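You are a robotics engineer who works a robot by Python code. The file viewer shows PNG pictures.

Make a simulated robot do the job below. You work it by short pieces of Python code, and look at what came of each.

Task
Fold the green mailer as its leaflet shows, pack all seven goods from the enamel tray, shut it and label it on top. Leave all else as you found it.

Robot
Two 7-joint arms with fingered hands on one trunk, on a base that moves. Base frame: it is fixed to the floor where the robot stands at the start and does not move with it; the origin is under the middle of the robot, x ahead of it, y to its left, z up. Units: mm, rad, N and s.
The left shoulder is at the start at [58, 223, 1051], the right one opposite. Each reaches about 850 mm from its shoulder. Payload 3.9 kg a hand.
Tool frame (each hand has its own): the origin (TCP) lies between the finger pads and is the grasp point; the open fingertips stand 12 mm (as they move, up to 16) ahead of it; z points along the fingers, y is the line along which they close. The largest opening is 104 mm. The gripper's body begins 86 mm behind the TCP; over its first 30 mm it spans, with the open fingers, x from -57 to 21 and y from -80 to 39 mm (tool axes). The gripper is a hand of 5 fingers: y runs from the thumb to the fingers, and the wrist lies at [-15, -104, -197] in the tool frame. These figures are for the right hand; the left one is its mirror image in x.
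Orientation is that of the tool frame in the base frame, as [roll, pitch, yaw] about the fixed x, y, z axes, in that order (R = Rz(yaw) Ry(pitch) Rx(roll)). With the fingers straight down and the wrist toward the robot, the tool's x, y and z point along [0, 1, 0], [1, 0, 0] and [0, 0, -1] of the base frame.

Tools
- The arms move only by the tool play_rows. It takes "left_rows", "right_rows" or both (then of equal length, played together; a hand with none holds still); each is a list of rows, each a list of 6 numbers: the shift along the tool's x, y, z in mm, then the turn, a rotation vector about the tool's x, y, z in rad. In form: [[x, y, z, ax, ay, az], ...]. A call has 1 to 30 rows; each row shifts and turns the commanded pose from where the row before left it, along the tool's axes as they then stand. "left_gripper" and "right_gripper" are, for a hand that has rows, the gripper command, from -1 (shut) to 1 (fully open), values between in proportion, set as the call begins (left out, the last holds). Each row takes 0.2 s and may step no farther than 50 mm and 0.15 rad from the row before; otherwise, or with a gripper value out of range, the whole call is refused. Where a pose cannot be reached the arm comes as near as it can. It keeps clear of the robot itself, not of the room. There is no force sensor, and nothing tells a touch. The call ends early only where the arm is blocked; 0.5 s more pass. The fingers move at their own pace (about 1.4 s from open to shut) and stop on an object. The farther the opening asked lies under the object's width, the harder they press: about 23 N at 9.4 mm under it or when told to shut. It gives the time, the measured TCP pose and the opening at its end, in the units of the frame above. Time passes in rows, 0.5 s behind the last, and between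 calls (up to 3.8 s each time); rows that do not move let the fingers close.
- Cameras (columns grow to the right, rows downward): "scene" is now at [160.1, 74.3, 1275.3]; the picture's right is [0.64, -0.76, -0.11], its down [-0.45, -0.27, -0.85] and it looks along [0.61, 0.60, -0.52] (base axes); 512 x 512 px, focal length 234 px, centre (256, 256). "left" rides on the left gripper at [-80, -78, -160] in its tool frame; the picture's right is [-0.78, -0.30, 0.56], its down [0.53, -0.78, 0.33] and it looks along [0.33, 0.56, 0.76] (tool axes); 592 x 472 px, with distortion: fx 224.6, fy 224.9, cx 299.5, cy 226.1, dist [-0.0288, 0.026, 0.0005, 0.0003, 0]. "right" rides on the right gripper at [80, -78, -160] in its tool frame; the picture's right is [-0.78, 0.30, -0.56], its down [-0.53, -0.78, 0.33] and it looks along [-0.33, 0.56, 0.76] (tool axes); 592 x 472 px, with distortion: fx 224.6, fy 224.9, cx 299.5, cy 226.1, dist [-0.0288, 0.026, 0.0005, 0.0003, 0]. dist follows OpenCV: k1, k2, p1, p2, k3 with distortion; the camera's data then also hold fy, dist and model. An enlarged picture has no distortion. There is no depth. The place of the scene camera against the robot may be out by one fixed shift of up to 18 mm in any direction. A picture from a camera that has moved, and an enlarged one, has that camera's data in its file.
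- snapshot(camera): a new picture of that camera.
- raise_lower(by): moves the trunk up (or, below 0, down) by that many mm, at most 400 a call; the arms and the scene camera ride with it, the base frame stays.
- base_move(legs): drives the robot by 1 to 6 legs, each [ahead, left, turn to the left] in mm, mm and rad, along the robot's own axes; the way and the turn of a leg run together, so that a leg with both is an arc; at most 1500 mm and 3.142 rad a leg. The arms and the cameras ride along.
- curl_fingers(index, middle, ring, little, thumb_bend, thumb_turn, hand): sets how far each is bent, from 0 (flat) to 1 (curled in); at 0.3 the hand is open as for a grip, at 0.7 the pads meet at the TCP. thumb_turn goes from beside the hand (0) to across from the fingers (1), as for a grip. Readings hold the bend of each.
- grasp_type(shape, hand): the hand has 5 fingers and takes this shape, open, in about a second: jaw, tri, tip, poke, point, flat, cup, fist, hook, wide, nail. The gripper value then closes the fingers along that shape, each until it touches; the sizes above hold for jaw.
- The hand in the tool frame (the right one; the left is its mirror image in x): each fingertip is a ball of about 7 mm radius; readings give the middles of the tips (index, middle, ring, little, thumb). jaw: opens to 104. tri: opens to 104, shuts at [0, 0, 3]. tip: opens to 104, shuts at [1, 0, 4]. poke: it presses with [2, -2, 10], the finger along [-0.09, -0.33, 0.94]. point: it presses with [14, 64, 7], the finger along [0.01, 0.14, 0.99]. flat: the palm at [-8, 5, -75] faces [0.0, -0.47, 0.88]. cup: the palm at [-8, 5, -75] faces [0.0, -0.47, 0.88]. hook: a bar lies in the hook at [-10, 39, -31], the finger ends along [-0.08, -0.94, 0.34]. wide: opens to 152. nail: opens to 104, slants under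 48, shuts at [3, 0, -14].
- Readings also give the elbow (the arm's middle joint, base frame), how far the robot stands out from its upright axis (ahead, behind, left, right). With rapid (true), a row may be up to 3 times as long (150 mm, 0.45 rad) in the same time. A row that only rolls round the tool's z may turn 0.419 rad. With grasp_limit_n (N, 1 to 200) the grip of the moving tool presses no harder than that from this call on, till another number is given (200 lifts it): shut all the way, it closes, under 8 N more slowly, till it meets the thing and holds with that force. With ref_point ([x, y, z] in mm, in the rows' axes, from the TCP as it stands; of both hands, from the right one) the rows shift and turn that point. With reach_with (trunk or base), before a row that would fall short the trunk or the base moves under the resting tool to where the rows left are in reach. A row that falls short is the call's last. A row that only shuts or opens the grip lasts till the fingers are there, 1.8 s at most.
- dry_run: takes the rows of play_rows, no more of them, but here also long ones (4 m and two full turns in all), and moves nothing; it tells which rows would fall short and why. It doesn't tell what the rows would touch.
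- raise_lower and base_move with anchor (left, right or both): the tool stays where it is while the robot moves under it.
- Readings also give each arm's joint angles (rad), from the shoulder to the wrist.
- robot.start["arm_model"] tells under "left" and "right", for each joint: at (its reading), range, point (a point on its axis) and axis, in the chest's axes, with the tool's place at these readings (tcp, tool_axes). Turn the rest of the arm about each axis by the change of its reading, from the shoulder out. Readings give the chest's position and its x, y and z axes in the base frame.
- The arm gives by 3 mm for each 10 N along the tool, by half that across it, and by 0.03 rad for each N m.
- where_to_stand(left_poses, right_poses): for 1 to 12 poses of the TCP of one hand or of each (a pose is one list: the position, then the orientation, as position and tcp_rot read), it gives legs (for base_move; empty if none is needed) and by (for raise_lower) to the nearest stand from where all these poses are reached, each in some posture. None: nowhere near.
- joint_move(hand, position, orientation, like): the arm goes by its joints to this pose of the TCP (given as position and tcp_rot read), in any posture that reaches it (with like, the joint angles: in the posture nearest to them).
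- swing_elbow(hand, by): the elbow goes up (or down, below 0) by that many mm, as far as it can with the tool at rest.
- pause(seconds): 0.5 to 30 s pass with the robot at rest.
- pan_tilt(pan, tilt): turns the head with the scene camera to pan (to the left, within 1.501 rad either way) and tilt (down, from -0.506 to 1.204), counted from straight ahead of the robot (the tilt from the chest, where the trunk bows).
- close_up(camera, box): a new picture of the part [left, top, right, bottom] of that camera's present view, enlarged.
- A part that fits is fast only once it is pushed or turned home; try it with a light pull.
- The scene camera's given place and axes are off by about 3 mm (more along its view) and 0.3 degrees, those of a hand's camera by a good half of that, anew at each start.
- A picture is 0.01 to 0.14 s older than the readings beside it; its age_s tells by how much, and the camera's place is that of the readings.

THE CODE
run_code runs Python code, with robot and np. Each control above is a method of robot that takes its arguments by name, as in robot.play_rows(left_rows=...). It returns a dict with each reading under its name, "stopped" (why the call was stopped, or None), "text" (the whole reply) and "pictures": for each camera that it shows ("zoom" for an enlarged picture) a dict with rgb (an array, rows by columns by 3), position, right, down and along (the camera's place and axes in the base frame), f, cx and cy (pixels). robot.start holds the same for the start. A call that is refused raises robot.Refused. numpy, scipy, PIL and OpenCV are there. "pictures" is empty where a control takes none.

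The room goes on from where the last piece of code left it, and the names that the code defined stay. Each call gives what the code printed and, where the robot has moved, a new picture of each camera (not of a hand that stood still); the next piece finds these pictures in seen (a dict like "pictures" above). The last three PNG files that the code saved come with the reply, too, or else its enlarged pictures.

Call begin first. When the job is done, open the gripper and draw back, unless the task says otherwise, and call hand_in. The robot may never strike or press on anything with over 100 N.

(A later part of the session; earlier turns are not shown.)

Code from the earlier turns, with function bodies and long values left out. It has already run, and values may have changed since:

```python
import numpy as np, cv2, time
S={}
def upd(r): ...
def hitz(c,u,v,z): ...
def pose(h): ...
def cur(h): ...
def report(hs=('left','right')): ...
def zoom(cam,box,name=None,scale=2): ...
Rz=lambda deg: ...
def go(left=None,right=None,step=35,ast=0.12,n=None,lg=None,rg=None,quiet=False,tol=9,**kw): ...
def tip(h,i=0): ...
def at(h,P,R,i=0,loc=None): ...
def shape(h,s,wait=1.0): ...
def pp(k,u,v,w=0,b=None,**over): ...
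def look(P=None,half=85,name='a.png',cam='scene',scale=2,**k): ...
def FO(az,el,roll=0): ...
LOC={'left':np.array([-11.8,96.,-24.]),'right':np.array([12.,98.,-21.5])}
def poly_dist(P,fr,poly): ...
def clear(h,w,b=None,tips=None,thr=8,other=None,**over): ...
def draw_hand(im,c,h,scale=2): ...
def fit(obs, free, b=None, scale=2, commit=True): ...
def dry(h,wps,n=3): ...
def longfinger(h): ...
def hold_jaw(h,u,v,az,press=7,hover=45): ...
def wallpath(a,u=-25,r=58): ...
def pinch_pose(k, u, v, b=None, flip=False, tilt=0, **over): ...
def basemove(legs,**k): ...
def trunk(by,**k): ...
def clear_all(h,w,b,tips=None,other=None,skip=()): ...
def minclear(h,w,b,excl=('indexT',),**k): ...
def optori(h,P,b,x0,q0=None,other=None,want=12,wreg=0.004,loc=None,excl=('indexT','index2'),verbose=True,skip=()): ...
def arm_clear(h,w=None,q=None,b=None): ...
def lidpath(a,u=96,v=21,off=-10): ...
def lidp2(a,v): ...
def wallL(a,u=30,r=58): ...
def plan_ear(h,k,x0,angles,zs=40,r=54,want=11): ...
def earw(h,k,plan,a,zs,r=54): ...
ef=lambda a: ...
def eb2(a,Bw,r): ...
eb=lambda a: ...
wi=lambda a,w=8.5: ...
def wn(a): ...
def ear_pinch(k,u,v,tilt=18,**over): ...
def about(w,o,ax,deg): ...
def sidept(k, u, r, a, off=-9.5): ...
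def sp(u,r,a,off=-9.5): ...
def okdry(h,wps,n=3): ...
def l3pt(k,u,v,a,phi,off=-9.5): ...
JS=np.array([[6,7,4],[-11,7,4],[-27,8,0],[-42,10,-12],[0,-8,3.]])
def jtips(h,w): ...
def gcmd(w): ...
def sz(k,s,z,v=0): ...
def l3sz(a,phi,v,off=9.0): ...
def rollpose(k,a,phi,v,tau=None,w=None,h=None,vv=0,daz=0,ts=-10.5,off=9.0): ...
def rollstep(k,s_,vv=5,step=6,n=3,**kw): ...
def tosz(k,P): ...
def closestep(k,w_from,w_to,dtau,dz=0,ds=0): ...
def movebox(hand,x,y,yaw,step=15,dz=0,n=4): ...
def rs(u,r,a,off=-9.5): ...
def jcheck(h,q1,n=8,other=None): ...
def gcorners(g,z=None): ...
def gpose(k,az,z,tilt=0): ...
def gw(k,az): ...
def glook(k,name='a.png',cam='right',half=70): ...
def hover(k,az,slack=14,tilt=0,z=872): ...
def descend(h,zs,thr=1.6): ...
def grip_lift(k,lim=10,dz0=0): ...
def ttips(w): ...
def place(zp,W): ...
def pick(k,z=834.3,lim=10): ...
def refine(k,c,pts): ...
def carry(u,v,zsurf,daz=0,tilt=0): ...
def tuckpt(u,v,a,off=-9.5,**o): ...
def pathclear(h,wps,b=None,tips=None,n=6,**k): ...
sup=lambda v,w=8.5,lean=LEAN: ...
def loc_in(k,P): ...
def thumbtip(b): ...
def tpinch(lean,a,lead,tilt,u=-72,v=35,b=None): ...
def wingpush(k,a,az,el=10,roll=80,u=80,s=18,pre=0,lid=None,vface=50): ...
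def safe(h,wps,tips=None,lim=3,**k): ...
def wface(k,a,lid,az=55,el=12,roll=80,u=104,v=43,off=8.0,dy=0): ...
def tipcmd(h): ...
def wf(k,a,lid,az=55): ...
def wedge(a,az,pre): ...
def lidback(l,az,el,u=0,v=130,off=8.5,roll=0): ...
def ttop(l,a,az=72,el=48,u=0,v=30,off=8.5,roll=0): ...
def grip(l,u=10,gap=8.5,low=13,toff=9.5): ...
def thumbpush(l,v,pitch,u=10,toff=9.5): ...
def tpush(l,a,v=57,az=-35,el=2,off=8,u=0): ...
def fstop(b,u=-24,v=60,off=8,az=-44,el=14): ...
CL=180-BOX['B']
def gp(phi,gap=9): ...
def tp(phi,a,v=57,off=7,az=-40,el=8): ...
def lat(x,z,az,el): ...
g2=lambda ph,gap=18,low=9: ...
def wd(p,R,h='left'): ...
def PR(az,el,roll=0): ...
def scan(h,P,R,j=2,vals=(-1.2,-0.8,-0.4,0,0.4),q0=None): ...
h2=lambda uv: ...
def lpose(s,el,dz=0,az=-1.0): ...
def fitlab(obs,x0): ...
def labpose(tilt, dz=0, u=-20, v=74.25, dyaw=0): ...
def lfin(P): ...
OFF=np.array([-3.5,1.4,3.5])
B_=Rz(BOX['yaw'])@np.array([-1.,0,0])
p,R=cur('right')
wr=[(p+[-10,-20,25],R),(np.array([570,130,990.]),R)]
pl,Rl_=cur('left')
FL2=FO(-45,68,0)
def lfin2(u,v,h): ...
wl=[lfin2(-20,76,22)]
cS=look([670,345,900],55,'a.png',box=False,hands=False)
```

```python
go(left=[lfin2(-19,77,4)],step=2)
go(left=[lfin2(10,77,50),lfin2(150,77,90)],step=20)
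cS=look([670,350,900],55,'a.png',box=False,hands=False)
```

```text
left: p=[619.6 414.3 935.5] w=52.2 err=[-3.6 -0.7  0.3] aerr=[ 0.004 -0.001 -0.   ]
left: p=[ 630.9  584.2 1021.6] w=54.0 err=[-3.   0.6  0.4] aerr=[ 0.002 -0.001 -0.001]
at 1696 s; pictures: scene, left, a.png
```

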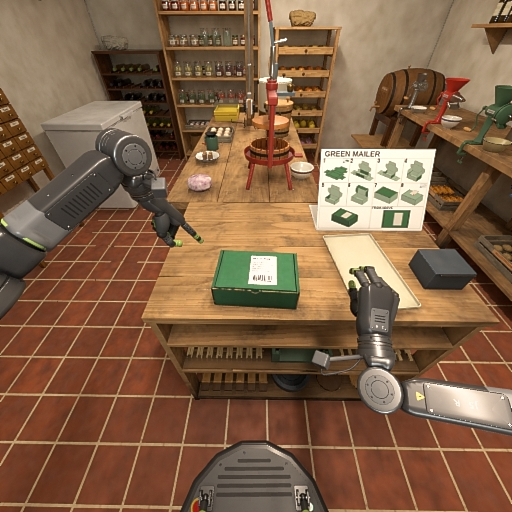

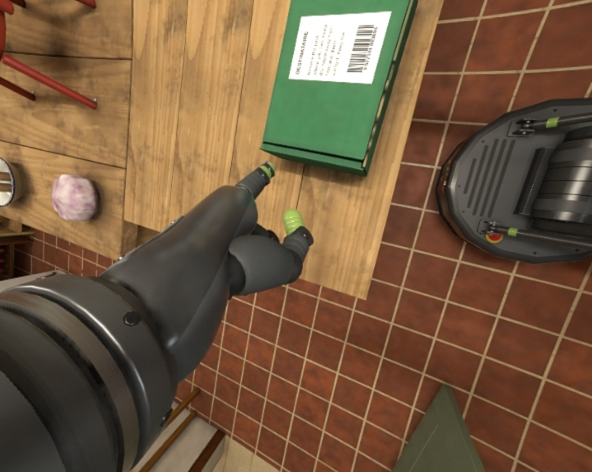

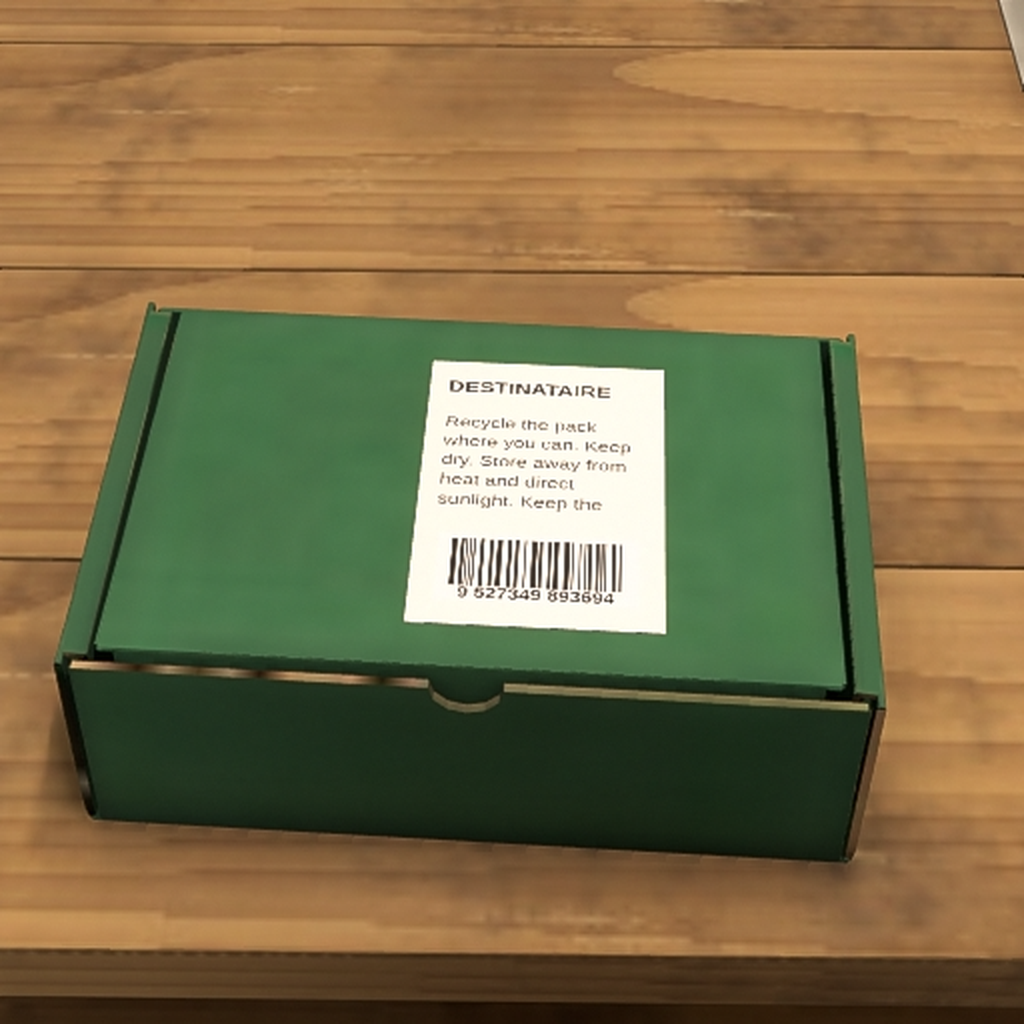

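```python
lab0=[np.round(loc_in('lid',hitz(cS,*h2(uv),z)),1) for uv,z in (((434,361),901),((664,370),901),((404,622),903.5),((666,634),903.5))]; print(lab0)
shape('right','jaw')
RP=PR(0,88)
def rp(u,v,h): 
    P=pp('lid',u,v,-2.3,lid=CL); return (P+[0,0,11.5+h]-Rz(0)@np.array([1,-1+3,0]),RP)
wr=[(np.array([640,200,1000.]),PR(0,55)),rp(-19,77,50)]
safe('right',wr,tips=JS)
go(right=wr,rg=-1,grasp_limit_n=15)
print(np.round(S['right_fingertips'],1),np.round(S['right_joint angles'],2))
```

```text
[array([20.2, 21.1, -2.2]), array([-56.1,  20.4,  -2.2]), array([ 19.9, 134.6,  -2.1]), array([-57. , 134. ,  -2.1])]
right [(94.0, 'R2:thumbT'), (50.5, 'lid:thumbT')]
right: p=[679.4 339.4 963.5] w=0.0 err=[1.4 1.  1.4] aerr=[-0.004  0.002 -0.002]
[[  6.    2.3   3.8]
 [-10.7   7.3   4.2]
 [-27.3   7.8   1.1]
 [-42.5  11.  -12.3]
 [  0.5 -11.8   3.4]] [ 1.26  0.34 -1.3   1.6   0.64 -1.47  1.17]
at 1702 s; pictures: scene, right
```

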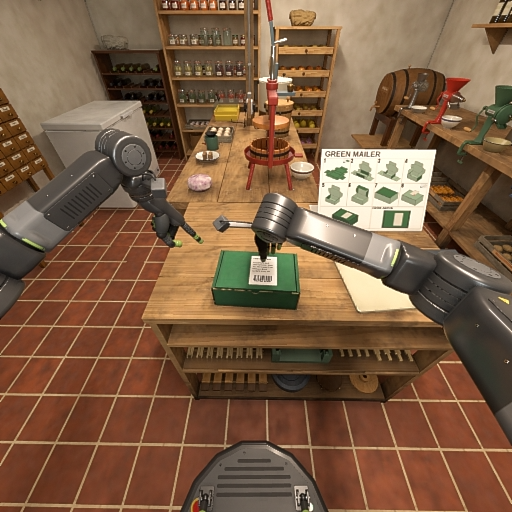

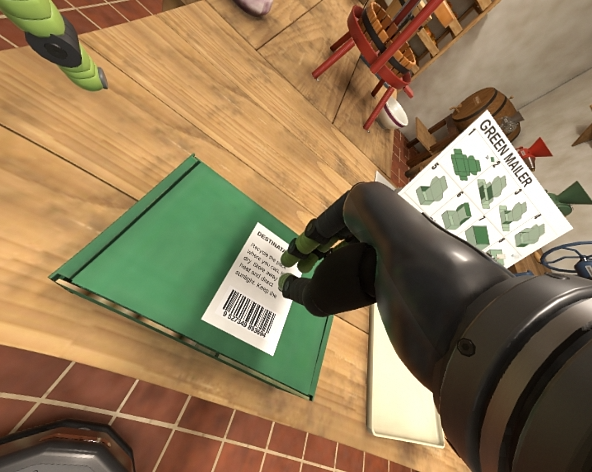

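```python
def presslab(u,v,hs=(2,0,-2,-3.5,-5,-6.5),thr=2.8,hold=1.5):
    go(right=[rp(u,v,6)],step=10,quiet=True)
    for h in hs:
        w=rp(u,v,h); go(right=[w],step=2,n=2,quiet=True); e=pose('right')[0][2]-w[0][2]
        print('h',h,'err %.1f'%e,end=' | ')
        if h<=-3.5 and e>thr: break
    upd(robot.pause(seconds=hold)); print('after hold %.1f'%(pose('right')[0][2]-w[0][2]))
presslab(-16,77)
print(np.round(S['right_fingertips'],1))
cS=look([670,350,900],55,'a.png',box=False,hands=False)
```

```text
h 2 err 0.2 | h 0 err -0.8 | h -2 err 0.4 | h -3.5 err 1.8 | h -5 err 3.2 | after hold 3.2
[[  6.1   2.6   3.3]
 [-10.1   2.4   3.1]
 [-28.3   4.2   0.8]
 [-43.2   5.1 -11.5]
 [ -1.4  -3.1   2.4]]
at 1709 s; pictures: scene, right, a.png
```

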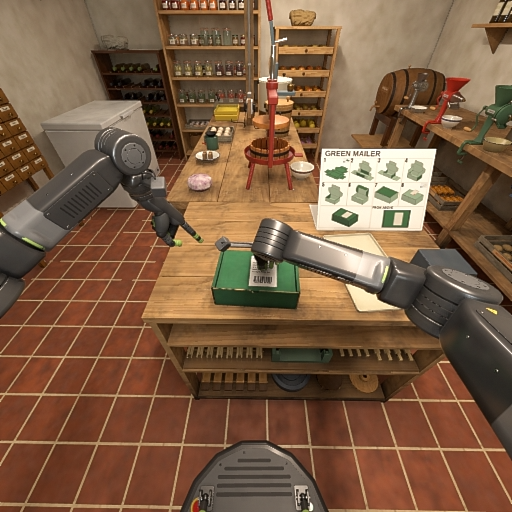

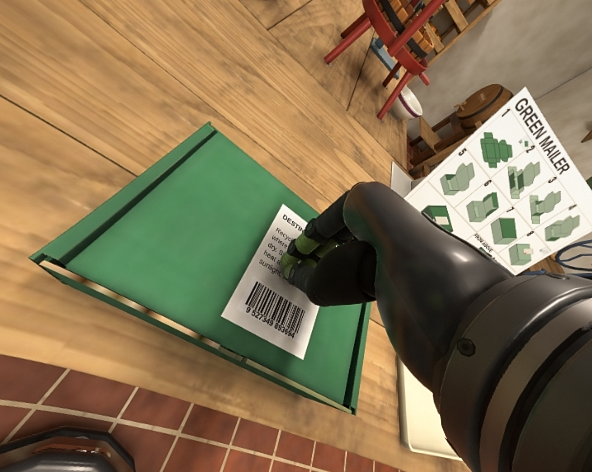

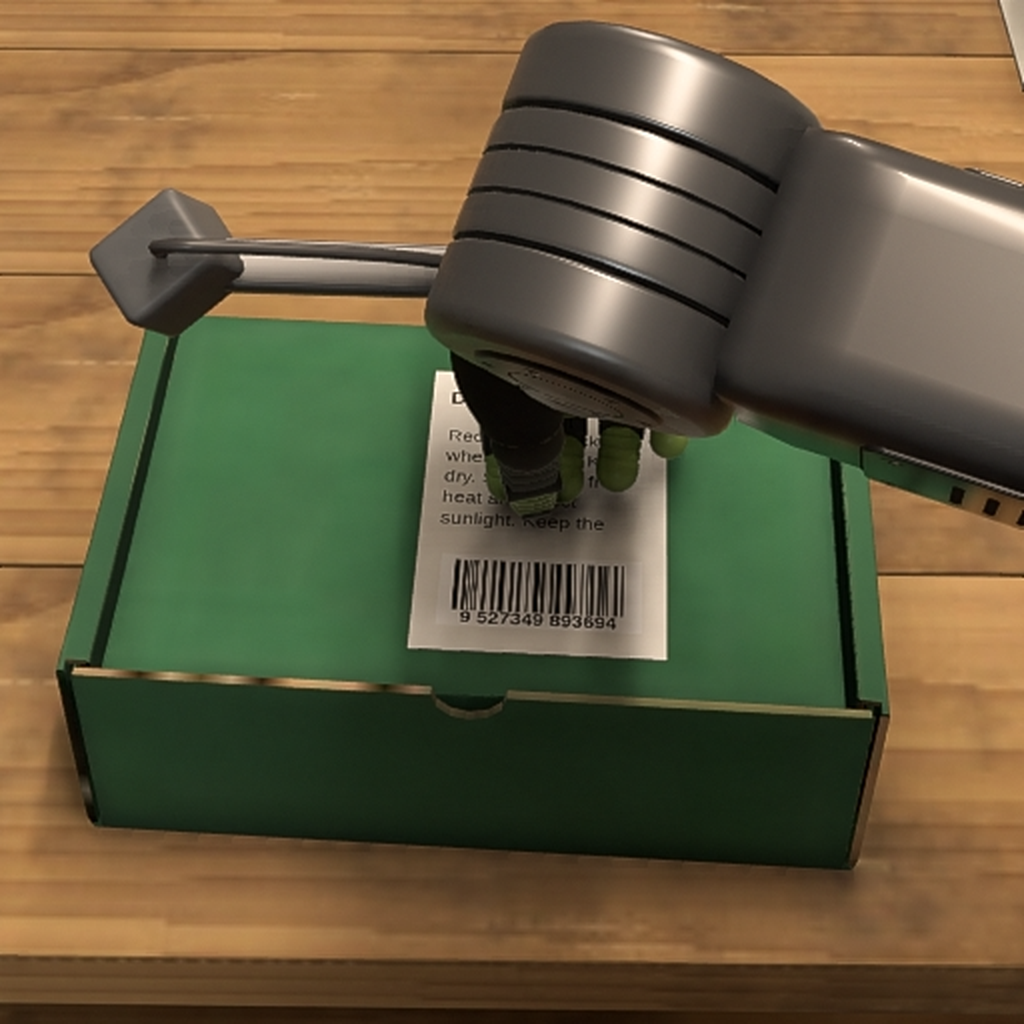

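```python
go(right=[rp(-16,77,8)],step=4,quiet=True)
for u,v,hs in ((5,38,(1,-1,-2.5,-3.5)),(-36,38,(1,-1,-2.5,-3.5)),(-36,118,(0,-2,-3.5,-5)),(5,118,(0,-2,-3.5,-5))):
    go(right=[rp(u,v,10)],step=15,quiet=True)
    presslab(u,v,hs=hs,thr=2.0,hold=1)
    go(right=[rp(u,v,10)],step=4,quiet=True)
go(right=[rp(-16,112,10)],step=15,quiet=True)
cS=look([670,350,900],55,'a.png',box=False,hands=False)
presslab(-16,112,hs=(0,-2,-3.5,-4.5),thr=1.2,hold=1)
cS=look([670,350,900],55,'b.png',box=False,hands=False)
```

```text
h 1 err 1.9 | h -1 err 1.7 | h -2.5 err 1.6 | h -3.5 err 2.4 | after hold 2.4
h 1 err 1.8 | h -1 err 1.8 | h -2.5 err 2.9 | h -3.5 err 3.5 | after hold 3.5
h 0 err 1.8 | h -2 err 0.1 | h -3.5 err 1.0 | h -5 err 2.4 | after hold 2.4
h 0 err 0.3 | h -2 err 1.2 | h -3.5 err 1.7 | h -5 err 2.8 | after hold 2.8
h 0 err 2.4 | h -2 err 1.7 | h -3.5 err 0.7 | h -4.5 err 1.3 | after hold 1.3
at 1742 s; pictures: scene, right, a.png, b.png
```

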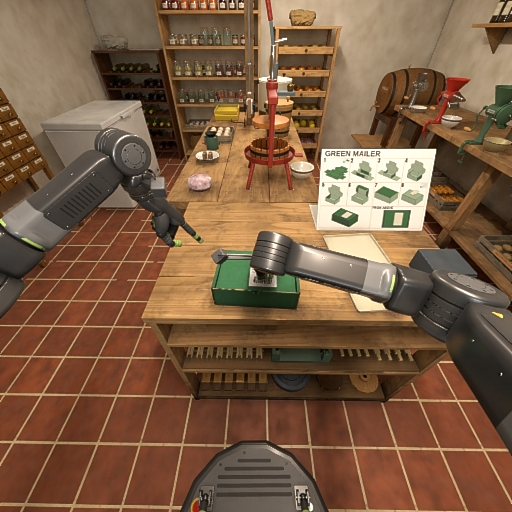

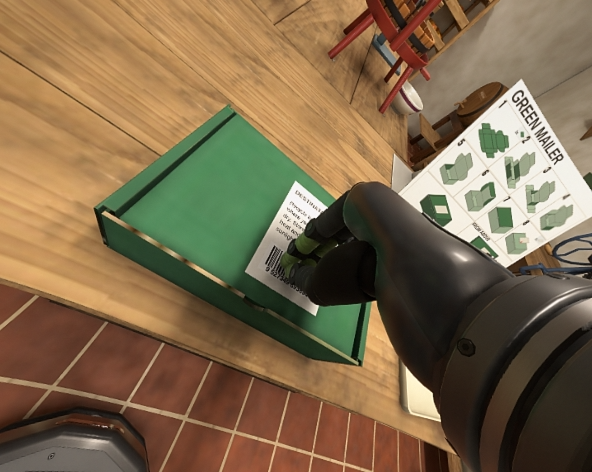

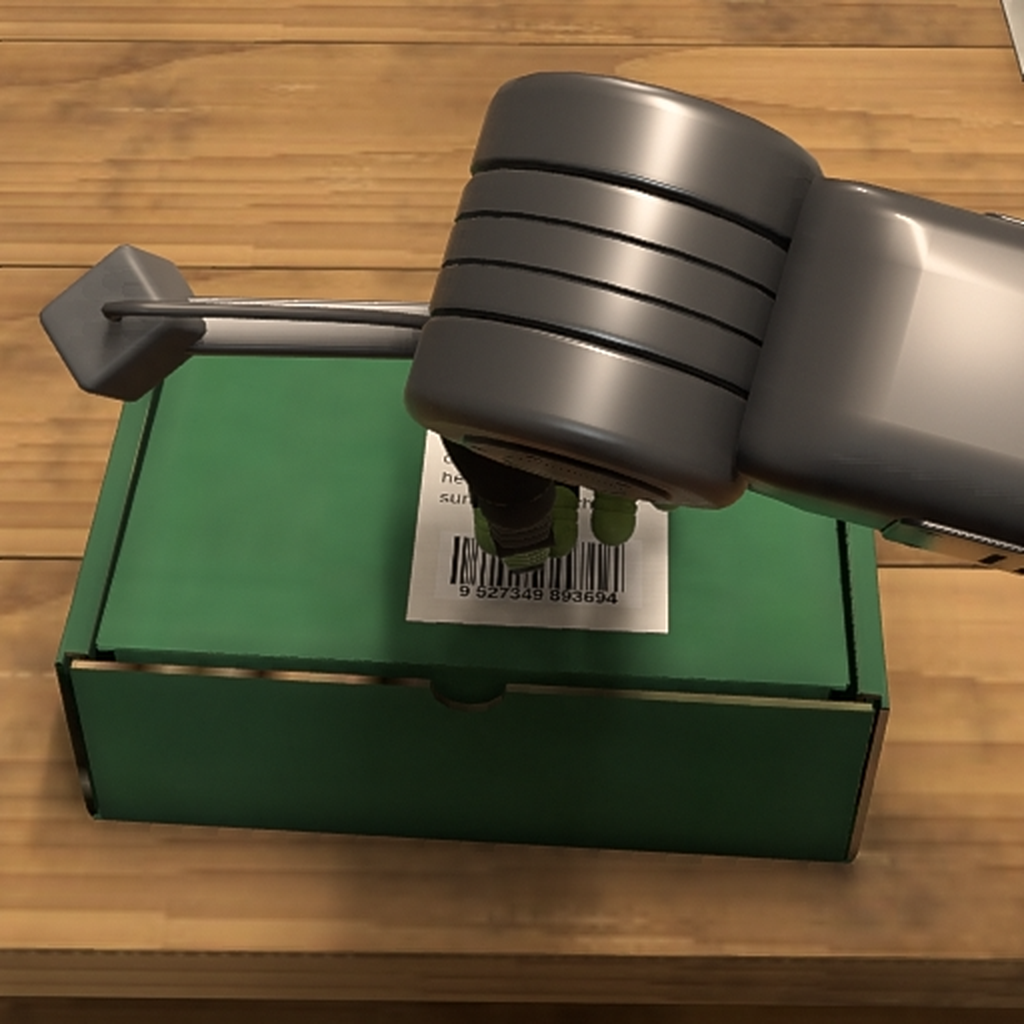

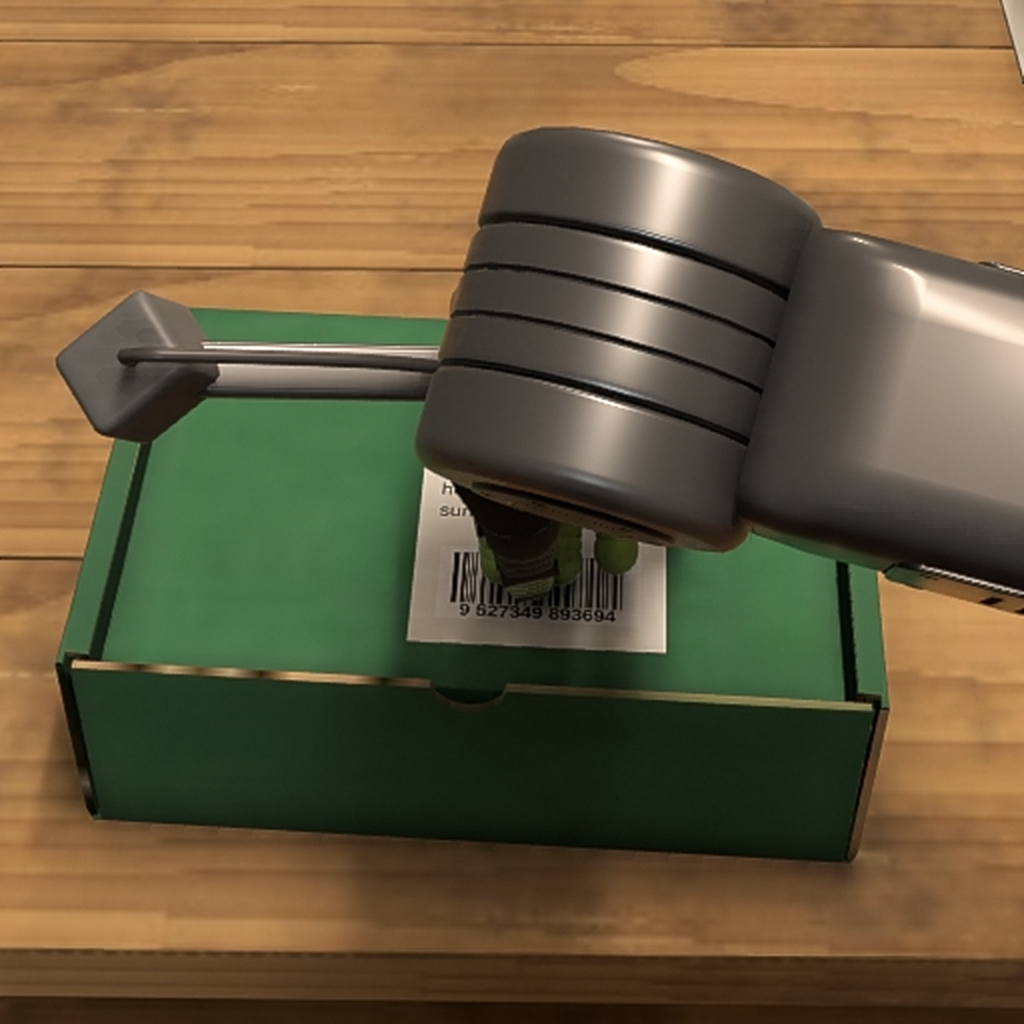

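```python
for i in range(3): upd(robot.pause(seconds=30))
go(right=[rp(-16,112,10)],step=1.5,quiet=True)
go(right=[rp(-16,112,40),rp(-170,112,70)],step=20)
upd(robot.pause(seconds=5))
cS=look([670,350,900],55,'a.png',box=False,hands=False)
print([np.round(loc_in('lid',hitz(cS,*h2(uv),z)),1) for uv,z in (((434,361),901),)])
```

```text
right: p=[634.4 190.4 984.1] w=0.0 err=[0.9 0.5 2. ] aerr=[-0.003  0.    -0.001]
[array([20.5, 20.5, -2.2])]
at 1843 s; pictures: scene, right, a.png
```

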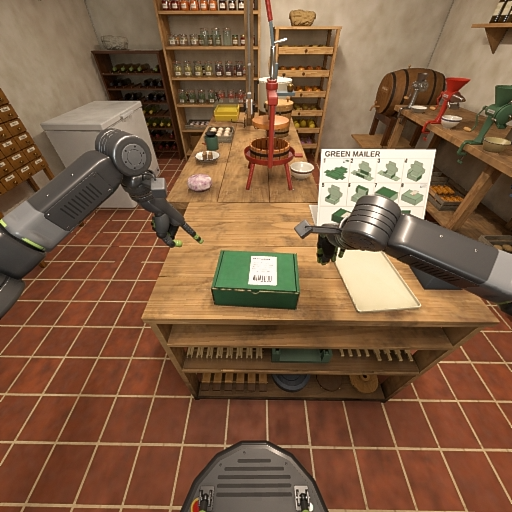

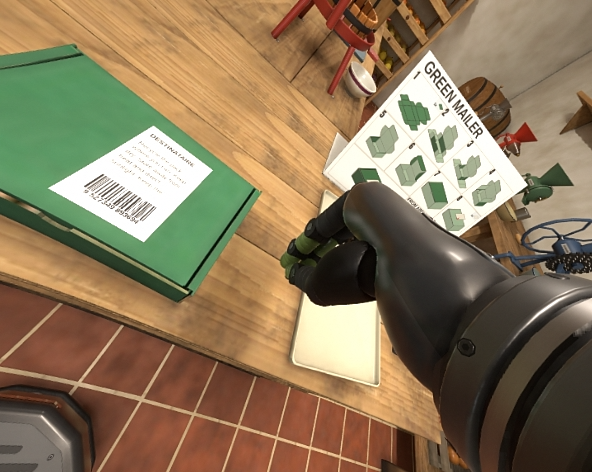

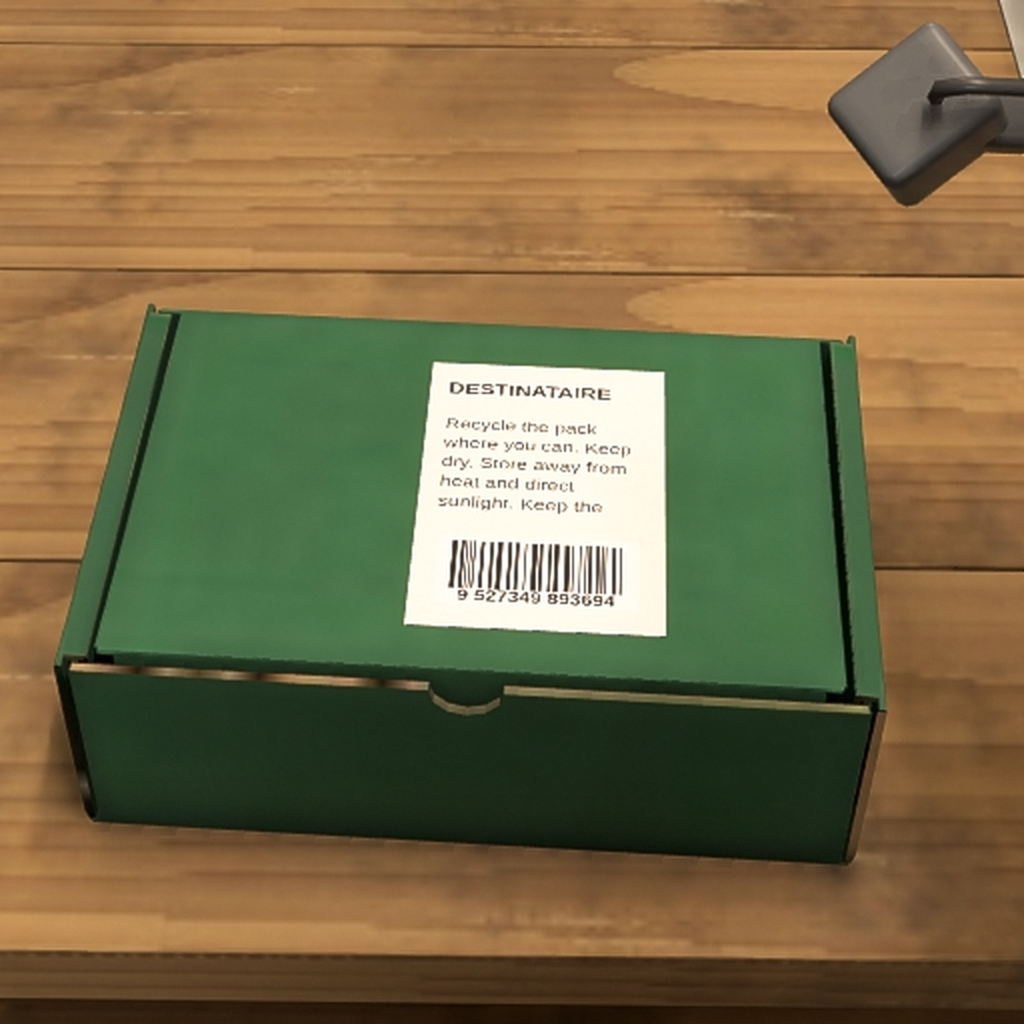

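```python
c0=cS
go(right=[rp(-16,77,50),rp(-16,77,8)],step=20,quiet=True)
go(right=[rp(-16,77,-2)],step=2,quiet=True)
go(right=[rp(-24,77,-2)],step=1)
go(right=[rp(-24,77,10)],step=2,quiet=True)
go(right=[rp(-24,77,40),rp(-170,112,70)],step=20)
cS=look([670,350,900],55,'a.png',box=False,hands=False)
def labcorners(c):
    g=c['rgb'].astype(int); m=((g.min(2)>190)).astype(np.uint8)
    m=cv2.morphologyEx(m,cv2.MORPH_CLOSE,np.ones((7,7),np.uint8))
    n,lab,st,ce=cv2.connectedComponentsWithStats(m); k=lab[250,270]
    ys,xs=np.nonzero(lab==k); P=np.c_[xs,ys]
    return np.array([P[np.argmax(P@d)] for d in ([-1,-1],[1,-1],[-1,1],[1,1])])*2
print(labcorners(c0).tolist(),labcorners(cS).tolist())
```

```text
right: p=[678.6 334.1 912.4] w=0.0 err=[0.9 0.7 2.3] aerr=[-0.004  0.003 -0.002]
right: p=[634.1 189.9 981.2] w=0.0 err=[ 0.5 -0.  -0.9] aerr=[-0.004  0.002 -0.001]
[[434, 362], [662, 372], [404, 622], [664, 634]] [[434, 364], [662, 374], [404, 622], [664, 634]]
at 1854 s; pictures: scene, right, a.png
```

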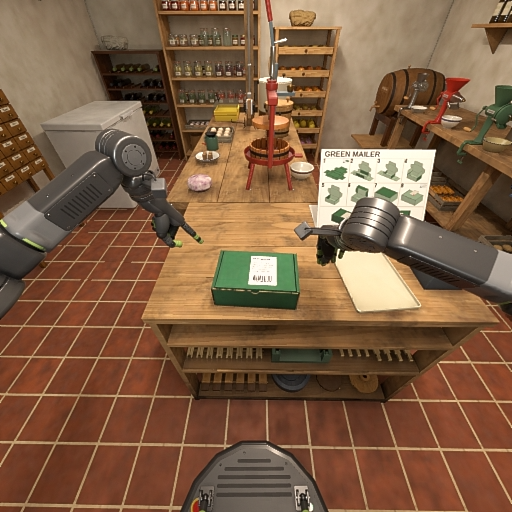

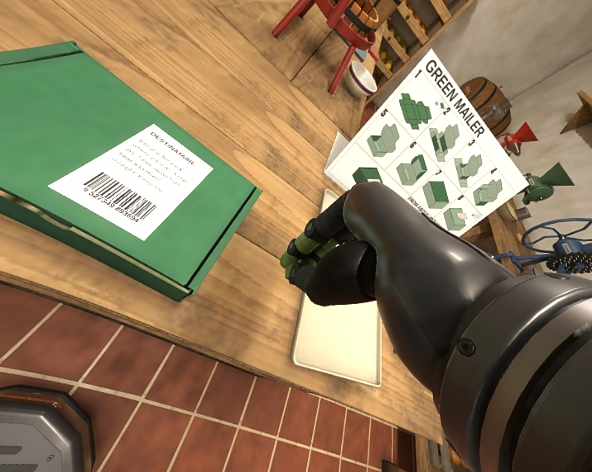

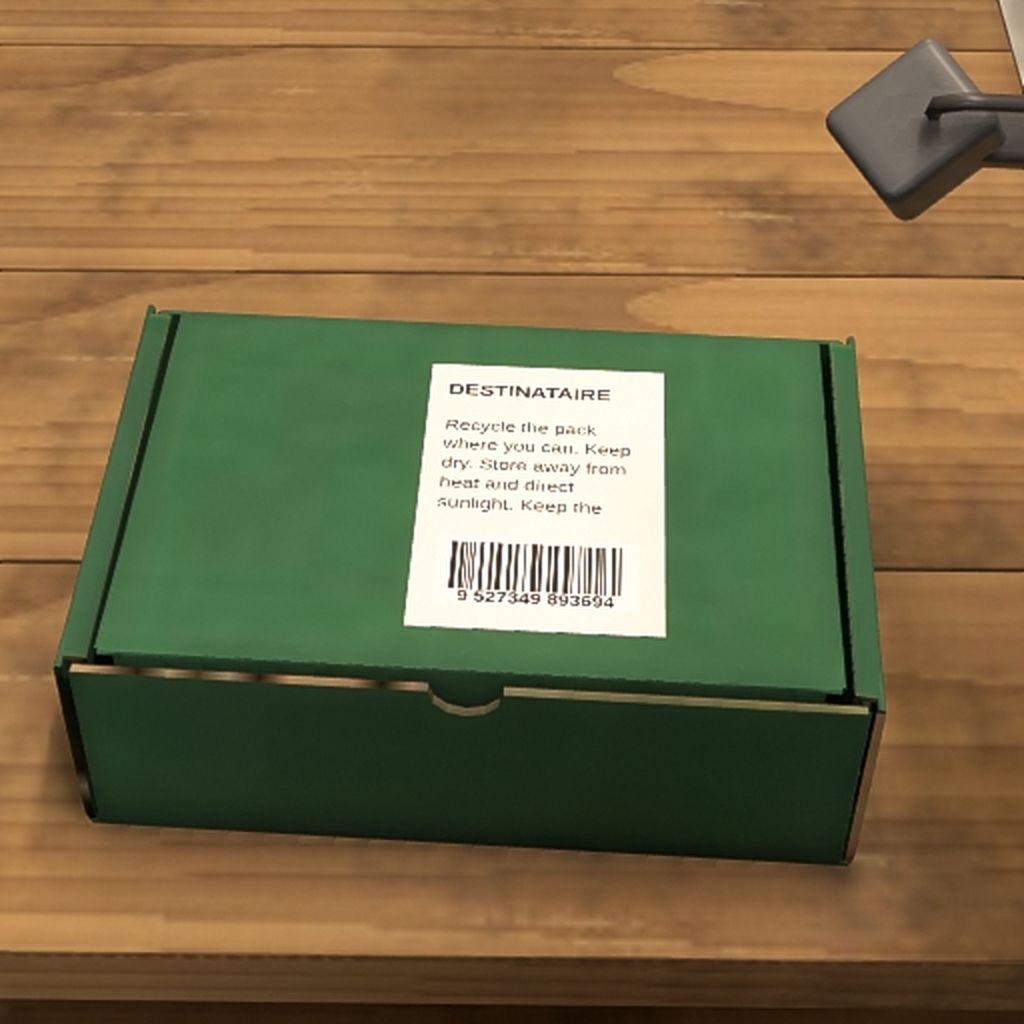

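```python
p,R=cur('right')
wr=[(np.array([600,60,1010.]),PR(0,60))]
safe('right',wr); go(right=wr,rg=1)
shape('left','jaw')
pl,Rl_=cur('left')
wl=[(np.array([620,660,1010.]),PR(-30,55))]
safe('left',wl,tips=jtips('left',104)); go(left=wl,lg=1)
look([681,359,870],110,'a.png',cam='left',box=False,hands=False)
look([681,359,870],110,'b.png',cam='right',box=False,hands=False)
look([740,60,850],260,'c.png',box=False,hands=False)
```

```text
right [(101.0, 'R2:indexT')]
right: p=[ 601.9   59.9 1009.6] w=103.0 err=[ 1.9 -0.1 -0.4] aerr=[-0.003 -0.001  0.   ]
left [(116.2, 'L2:indexT')]
left: p=[ 617.   658.4 1010.4] w=101.1 err=[-3.  -1.6  0.4] aerr=[ 0.006  0.002 -0.006]
Traceback (most recent call last):
  File "code296", line 11, in <module>
    look([740,60,850],260,'c.png',box=False,hands=False)
    ~~~~^^^^^^^^^^^^^^^^^^^^^^^^^^^^^^^^^^^^^^^^^^^^^^^^
  File "code12", line 21, in zoomat
    return zoom(cam,[u-hw,v-half,u+hw,v+half],name,scale)
  File "code12", line 12, in zoom
    r=robot.close_up(camera=cam,box=[int(b) for b in box]); c=camT(r['pictures']['zoom'])
Refused: -8 is not a number from 0 to 512
at 1861 s; pictures: scene, right, left, a.png, b.png
```

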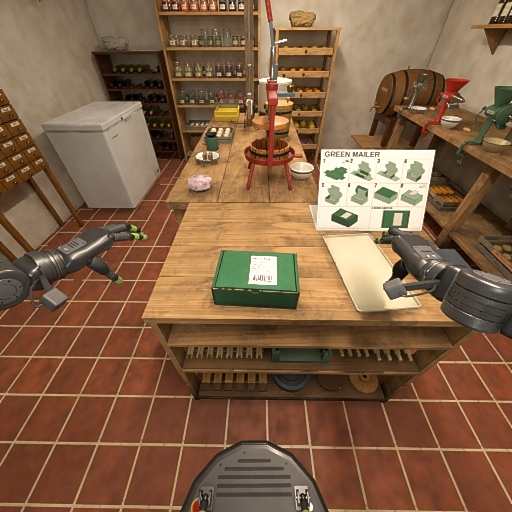

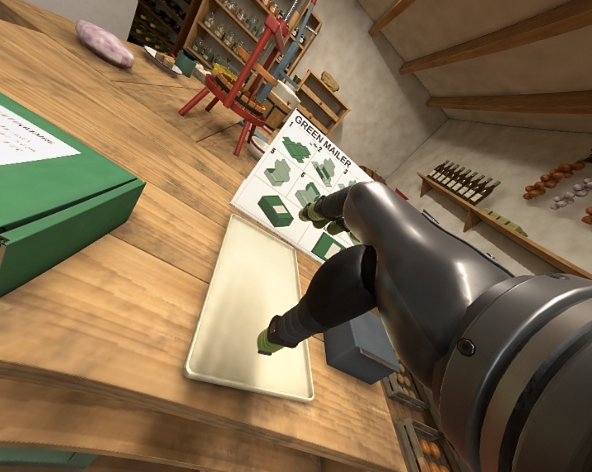

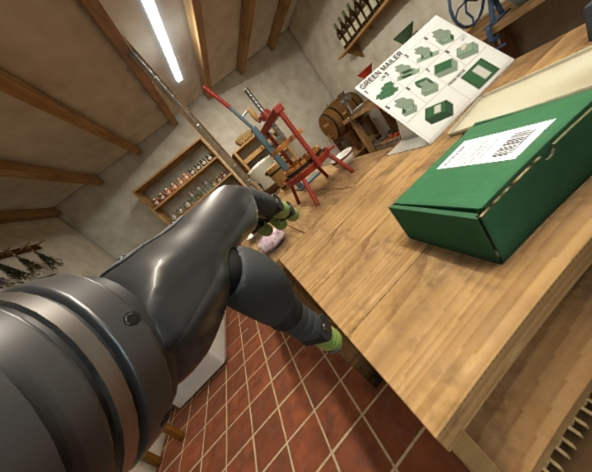

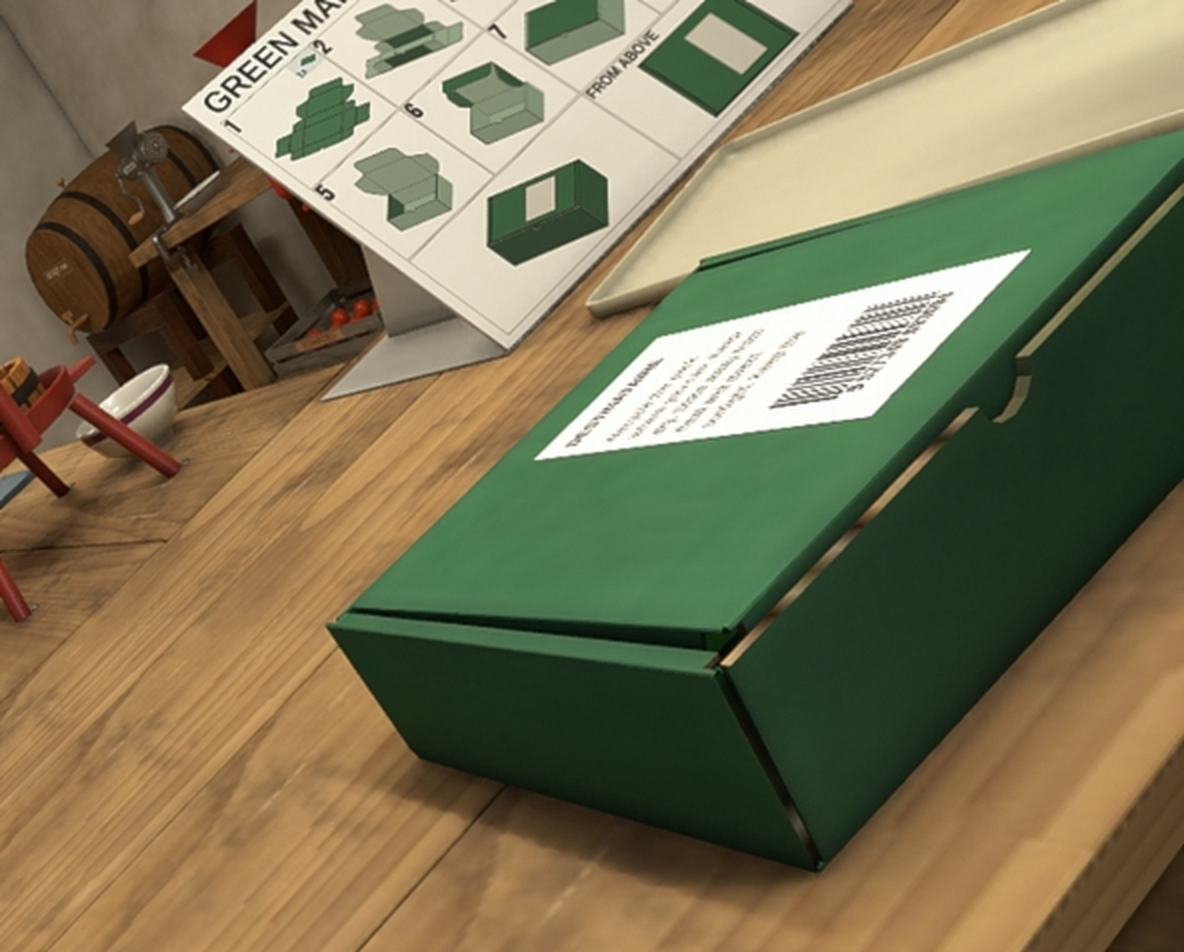

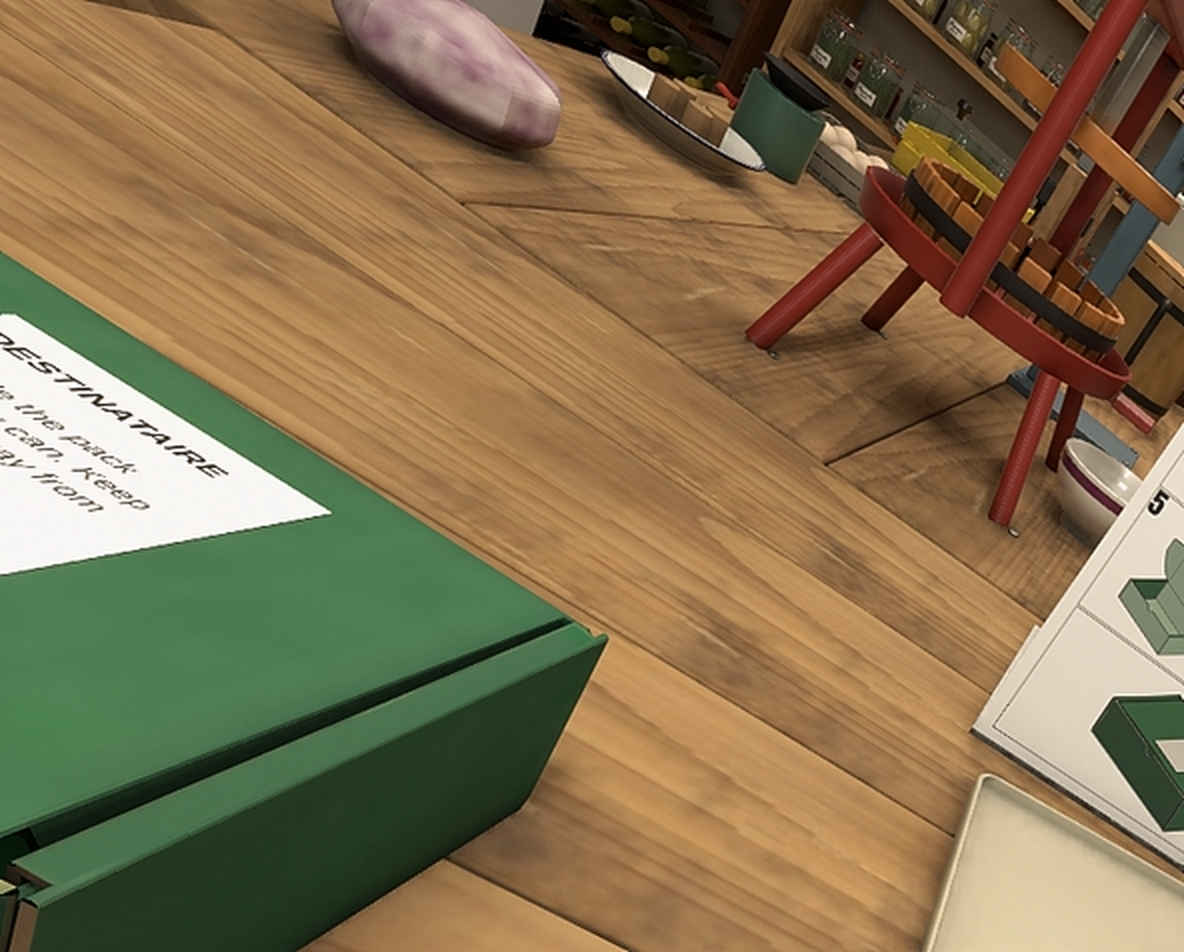

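```python
cl=look(pp('lid',107,148),35,'b.png',cam='left',box=False,hands=False)
r=basemove([[-100,0,0]])
upd(robot.pause(seconds=20))
zoom('scene',[170,130,470,330],'a.png')
cS=look([670,355,890],50,'c.png',box=False,hands=False)
```

```text
None [ 23.4 366.7   0. ] 0.004
left: p=[ 516.8  659.7 1008.8] w=101.1
right: p=[ 500.8   59.7 1010. ] w=103.0
at 1882 s; pictures: scene, right, left, b.png, a.png, c.png
```

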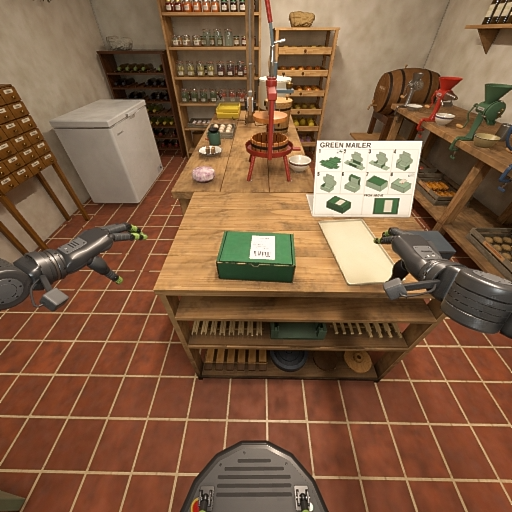

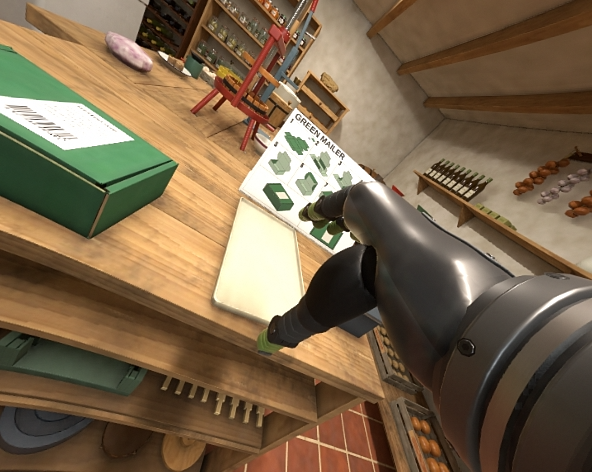

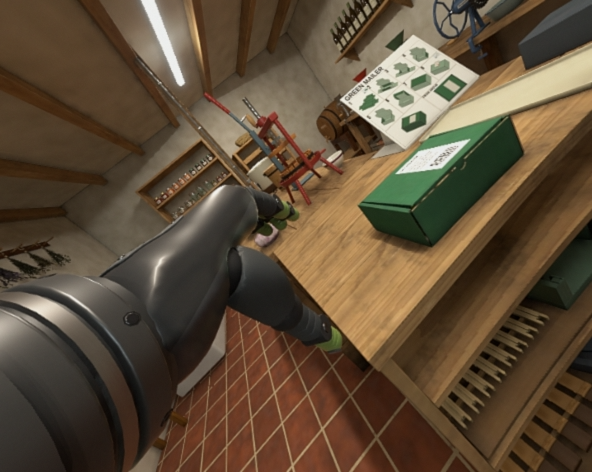

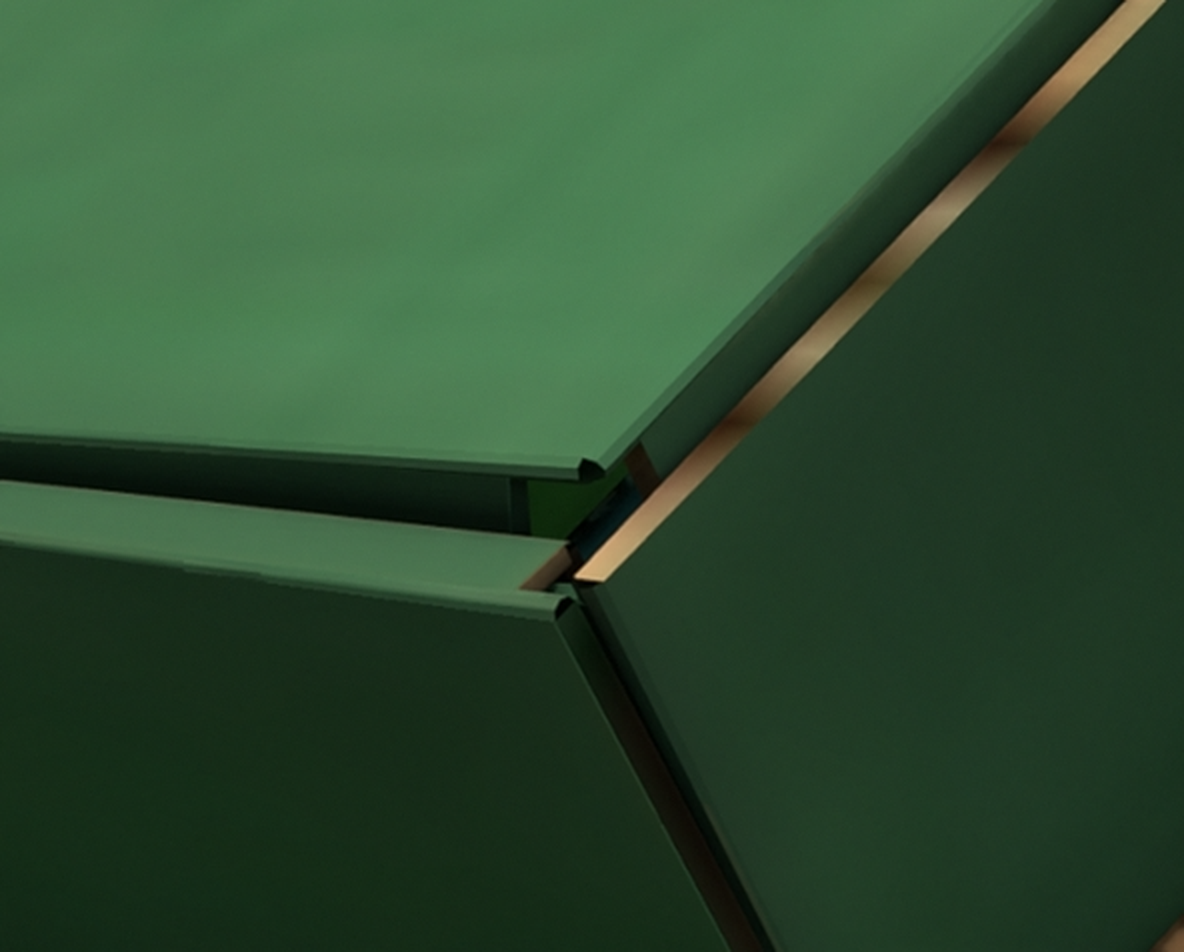

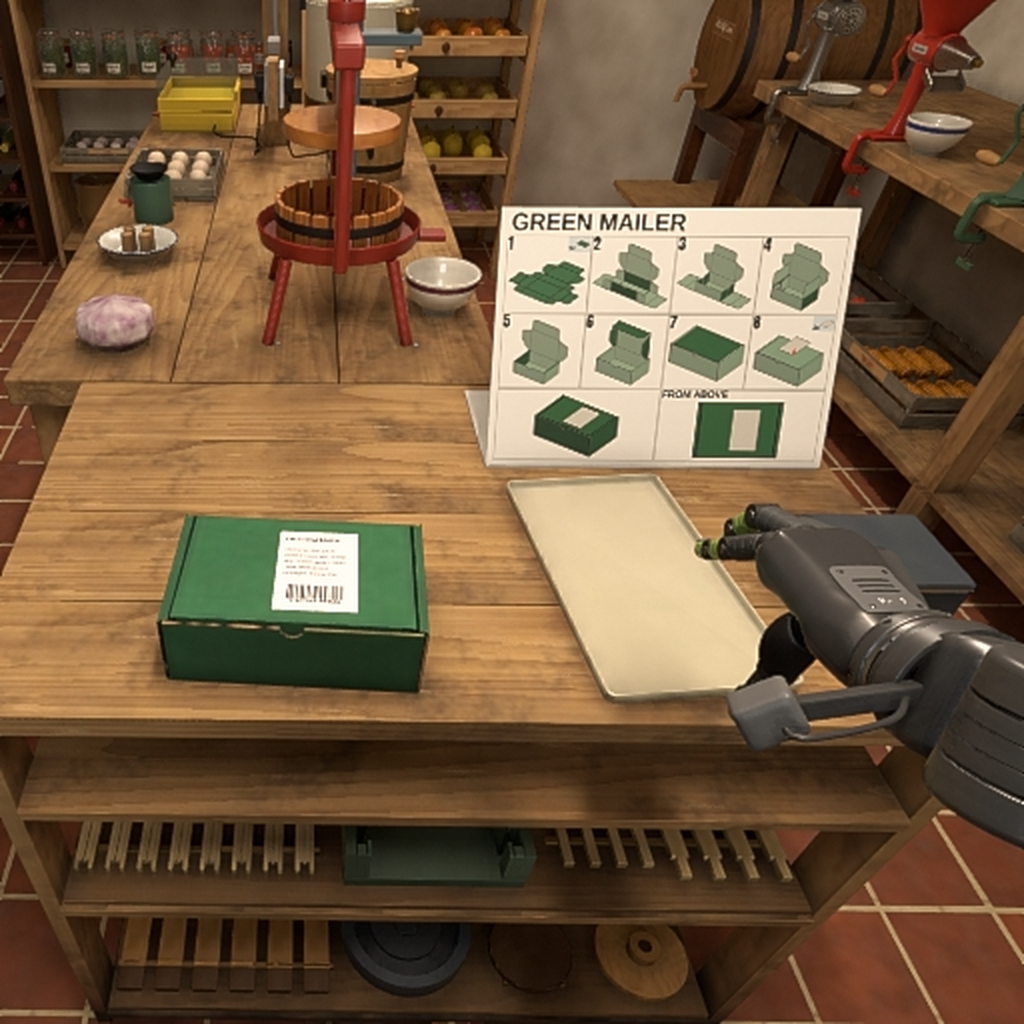

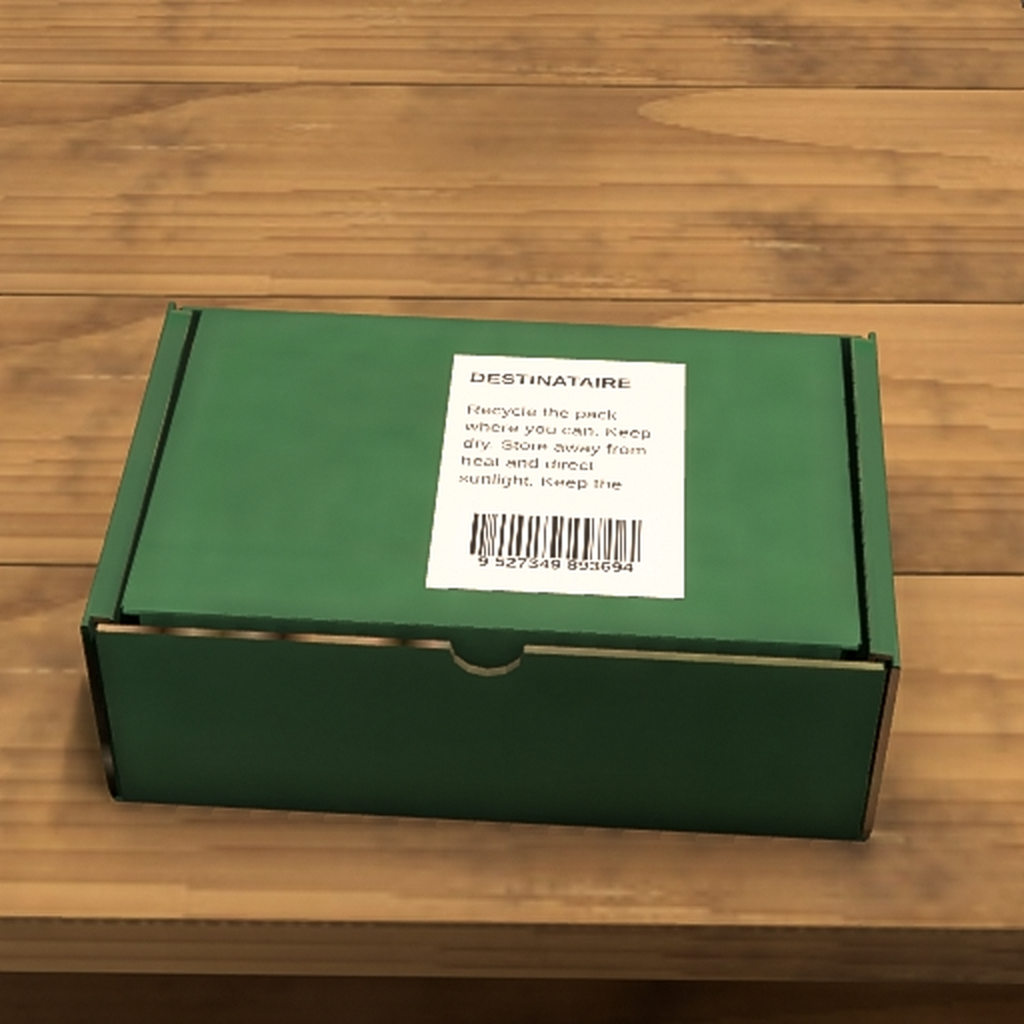

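Request:
hand_in()

```text
Handed in.
```

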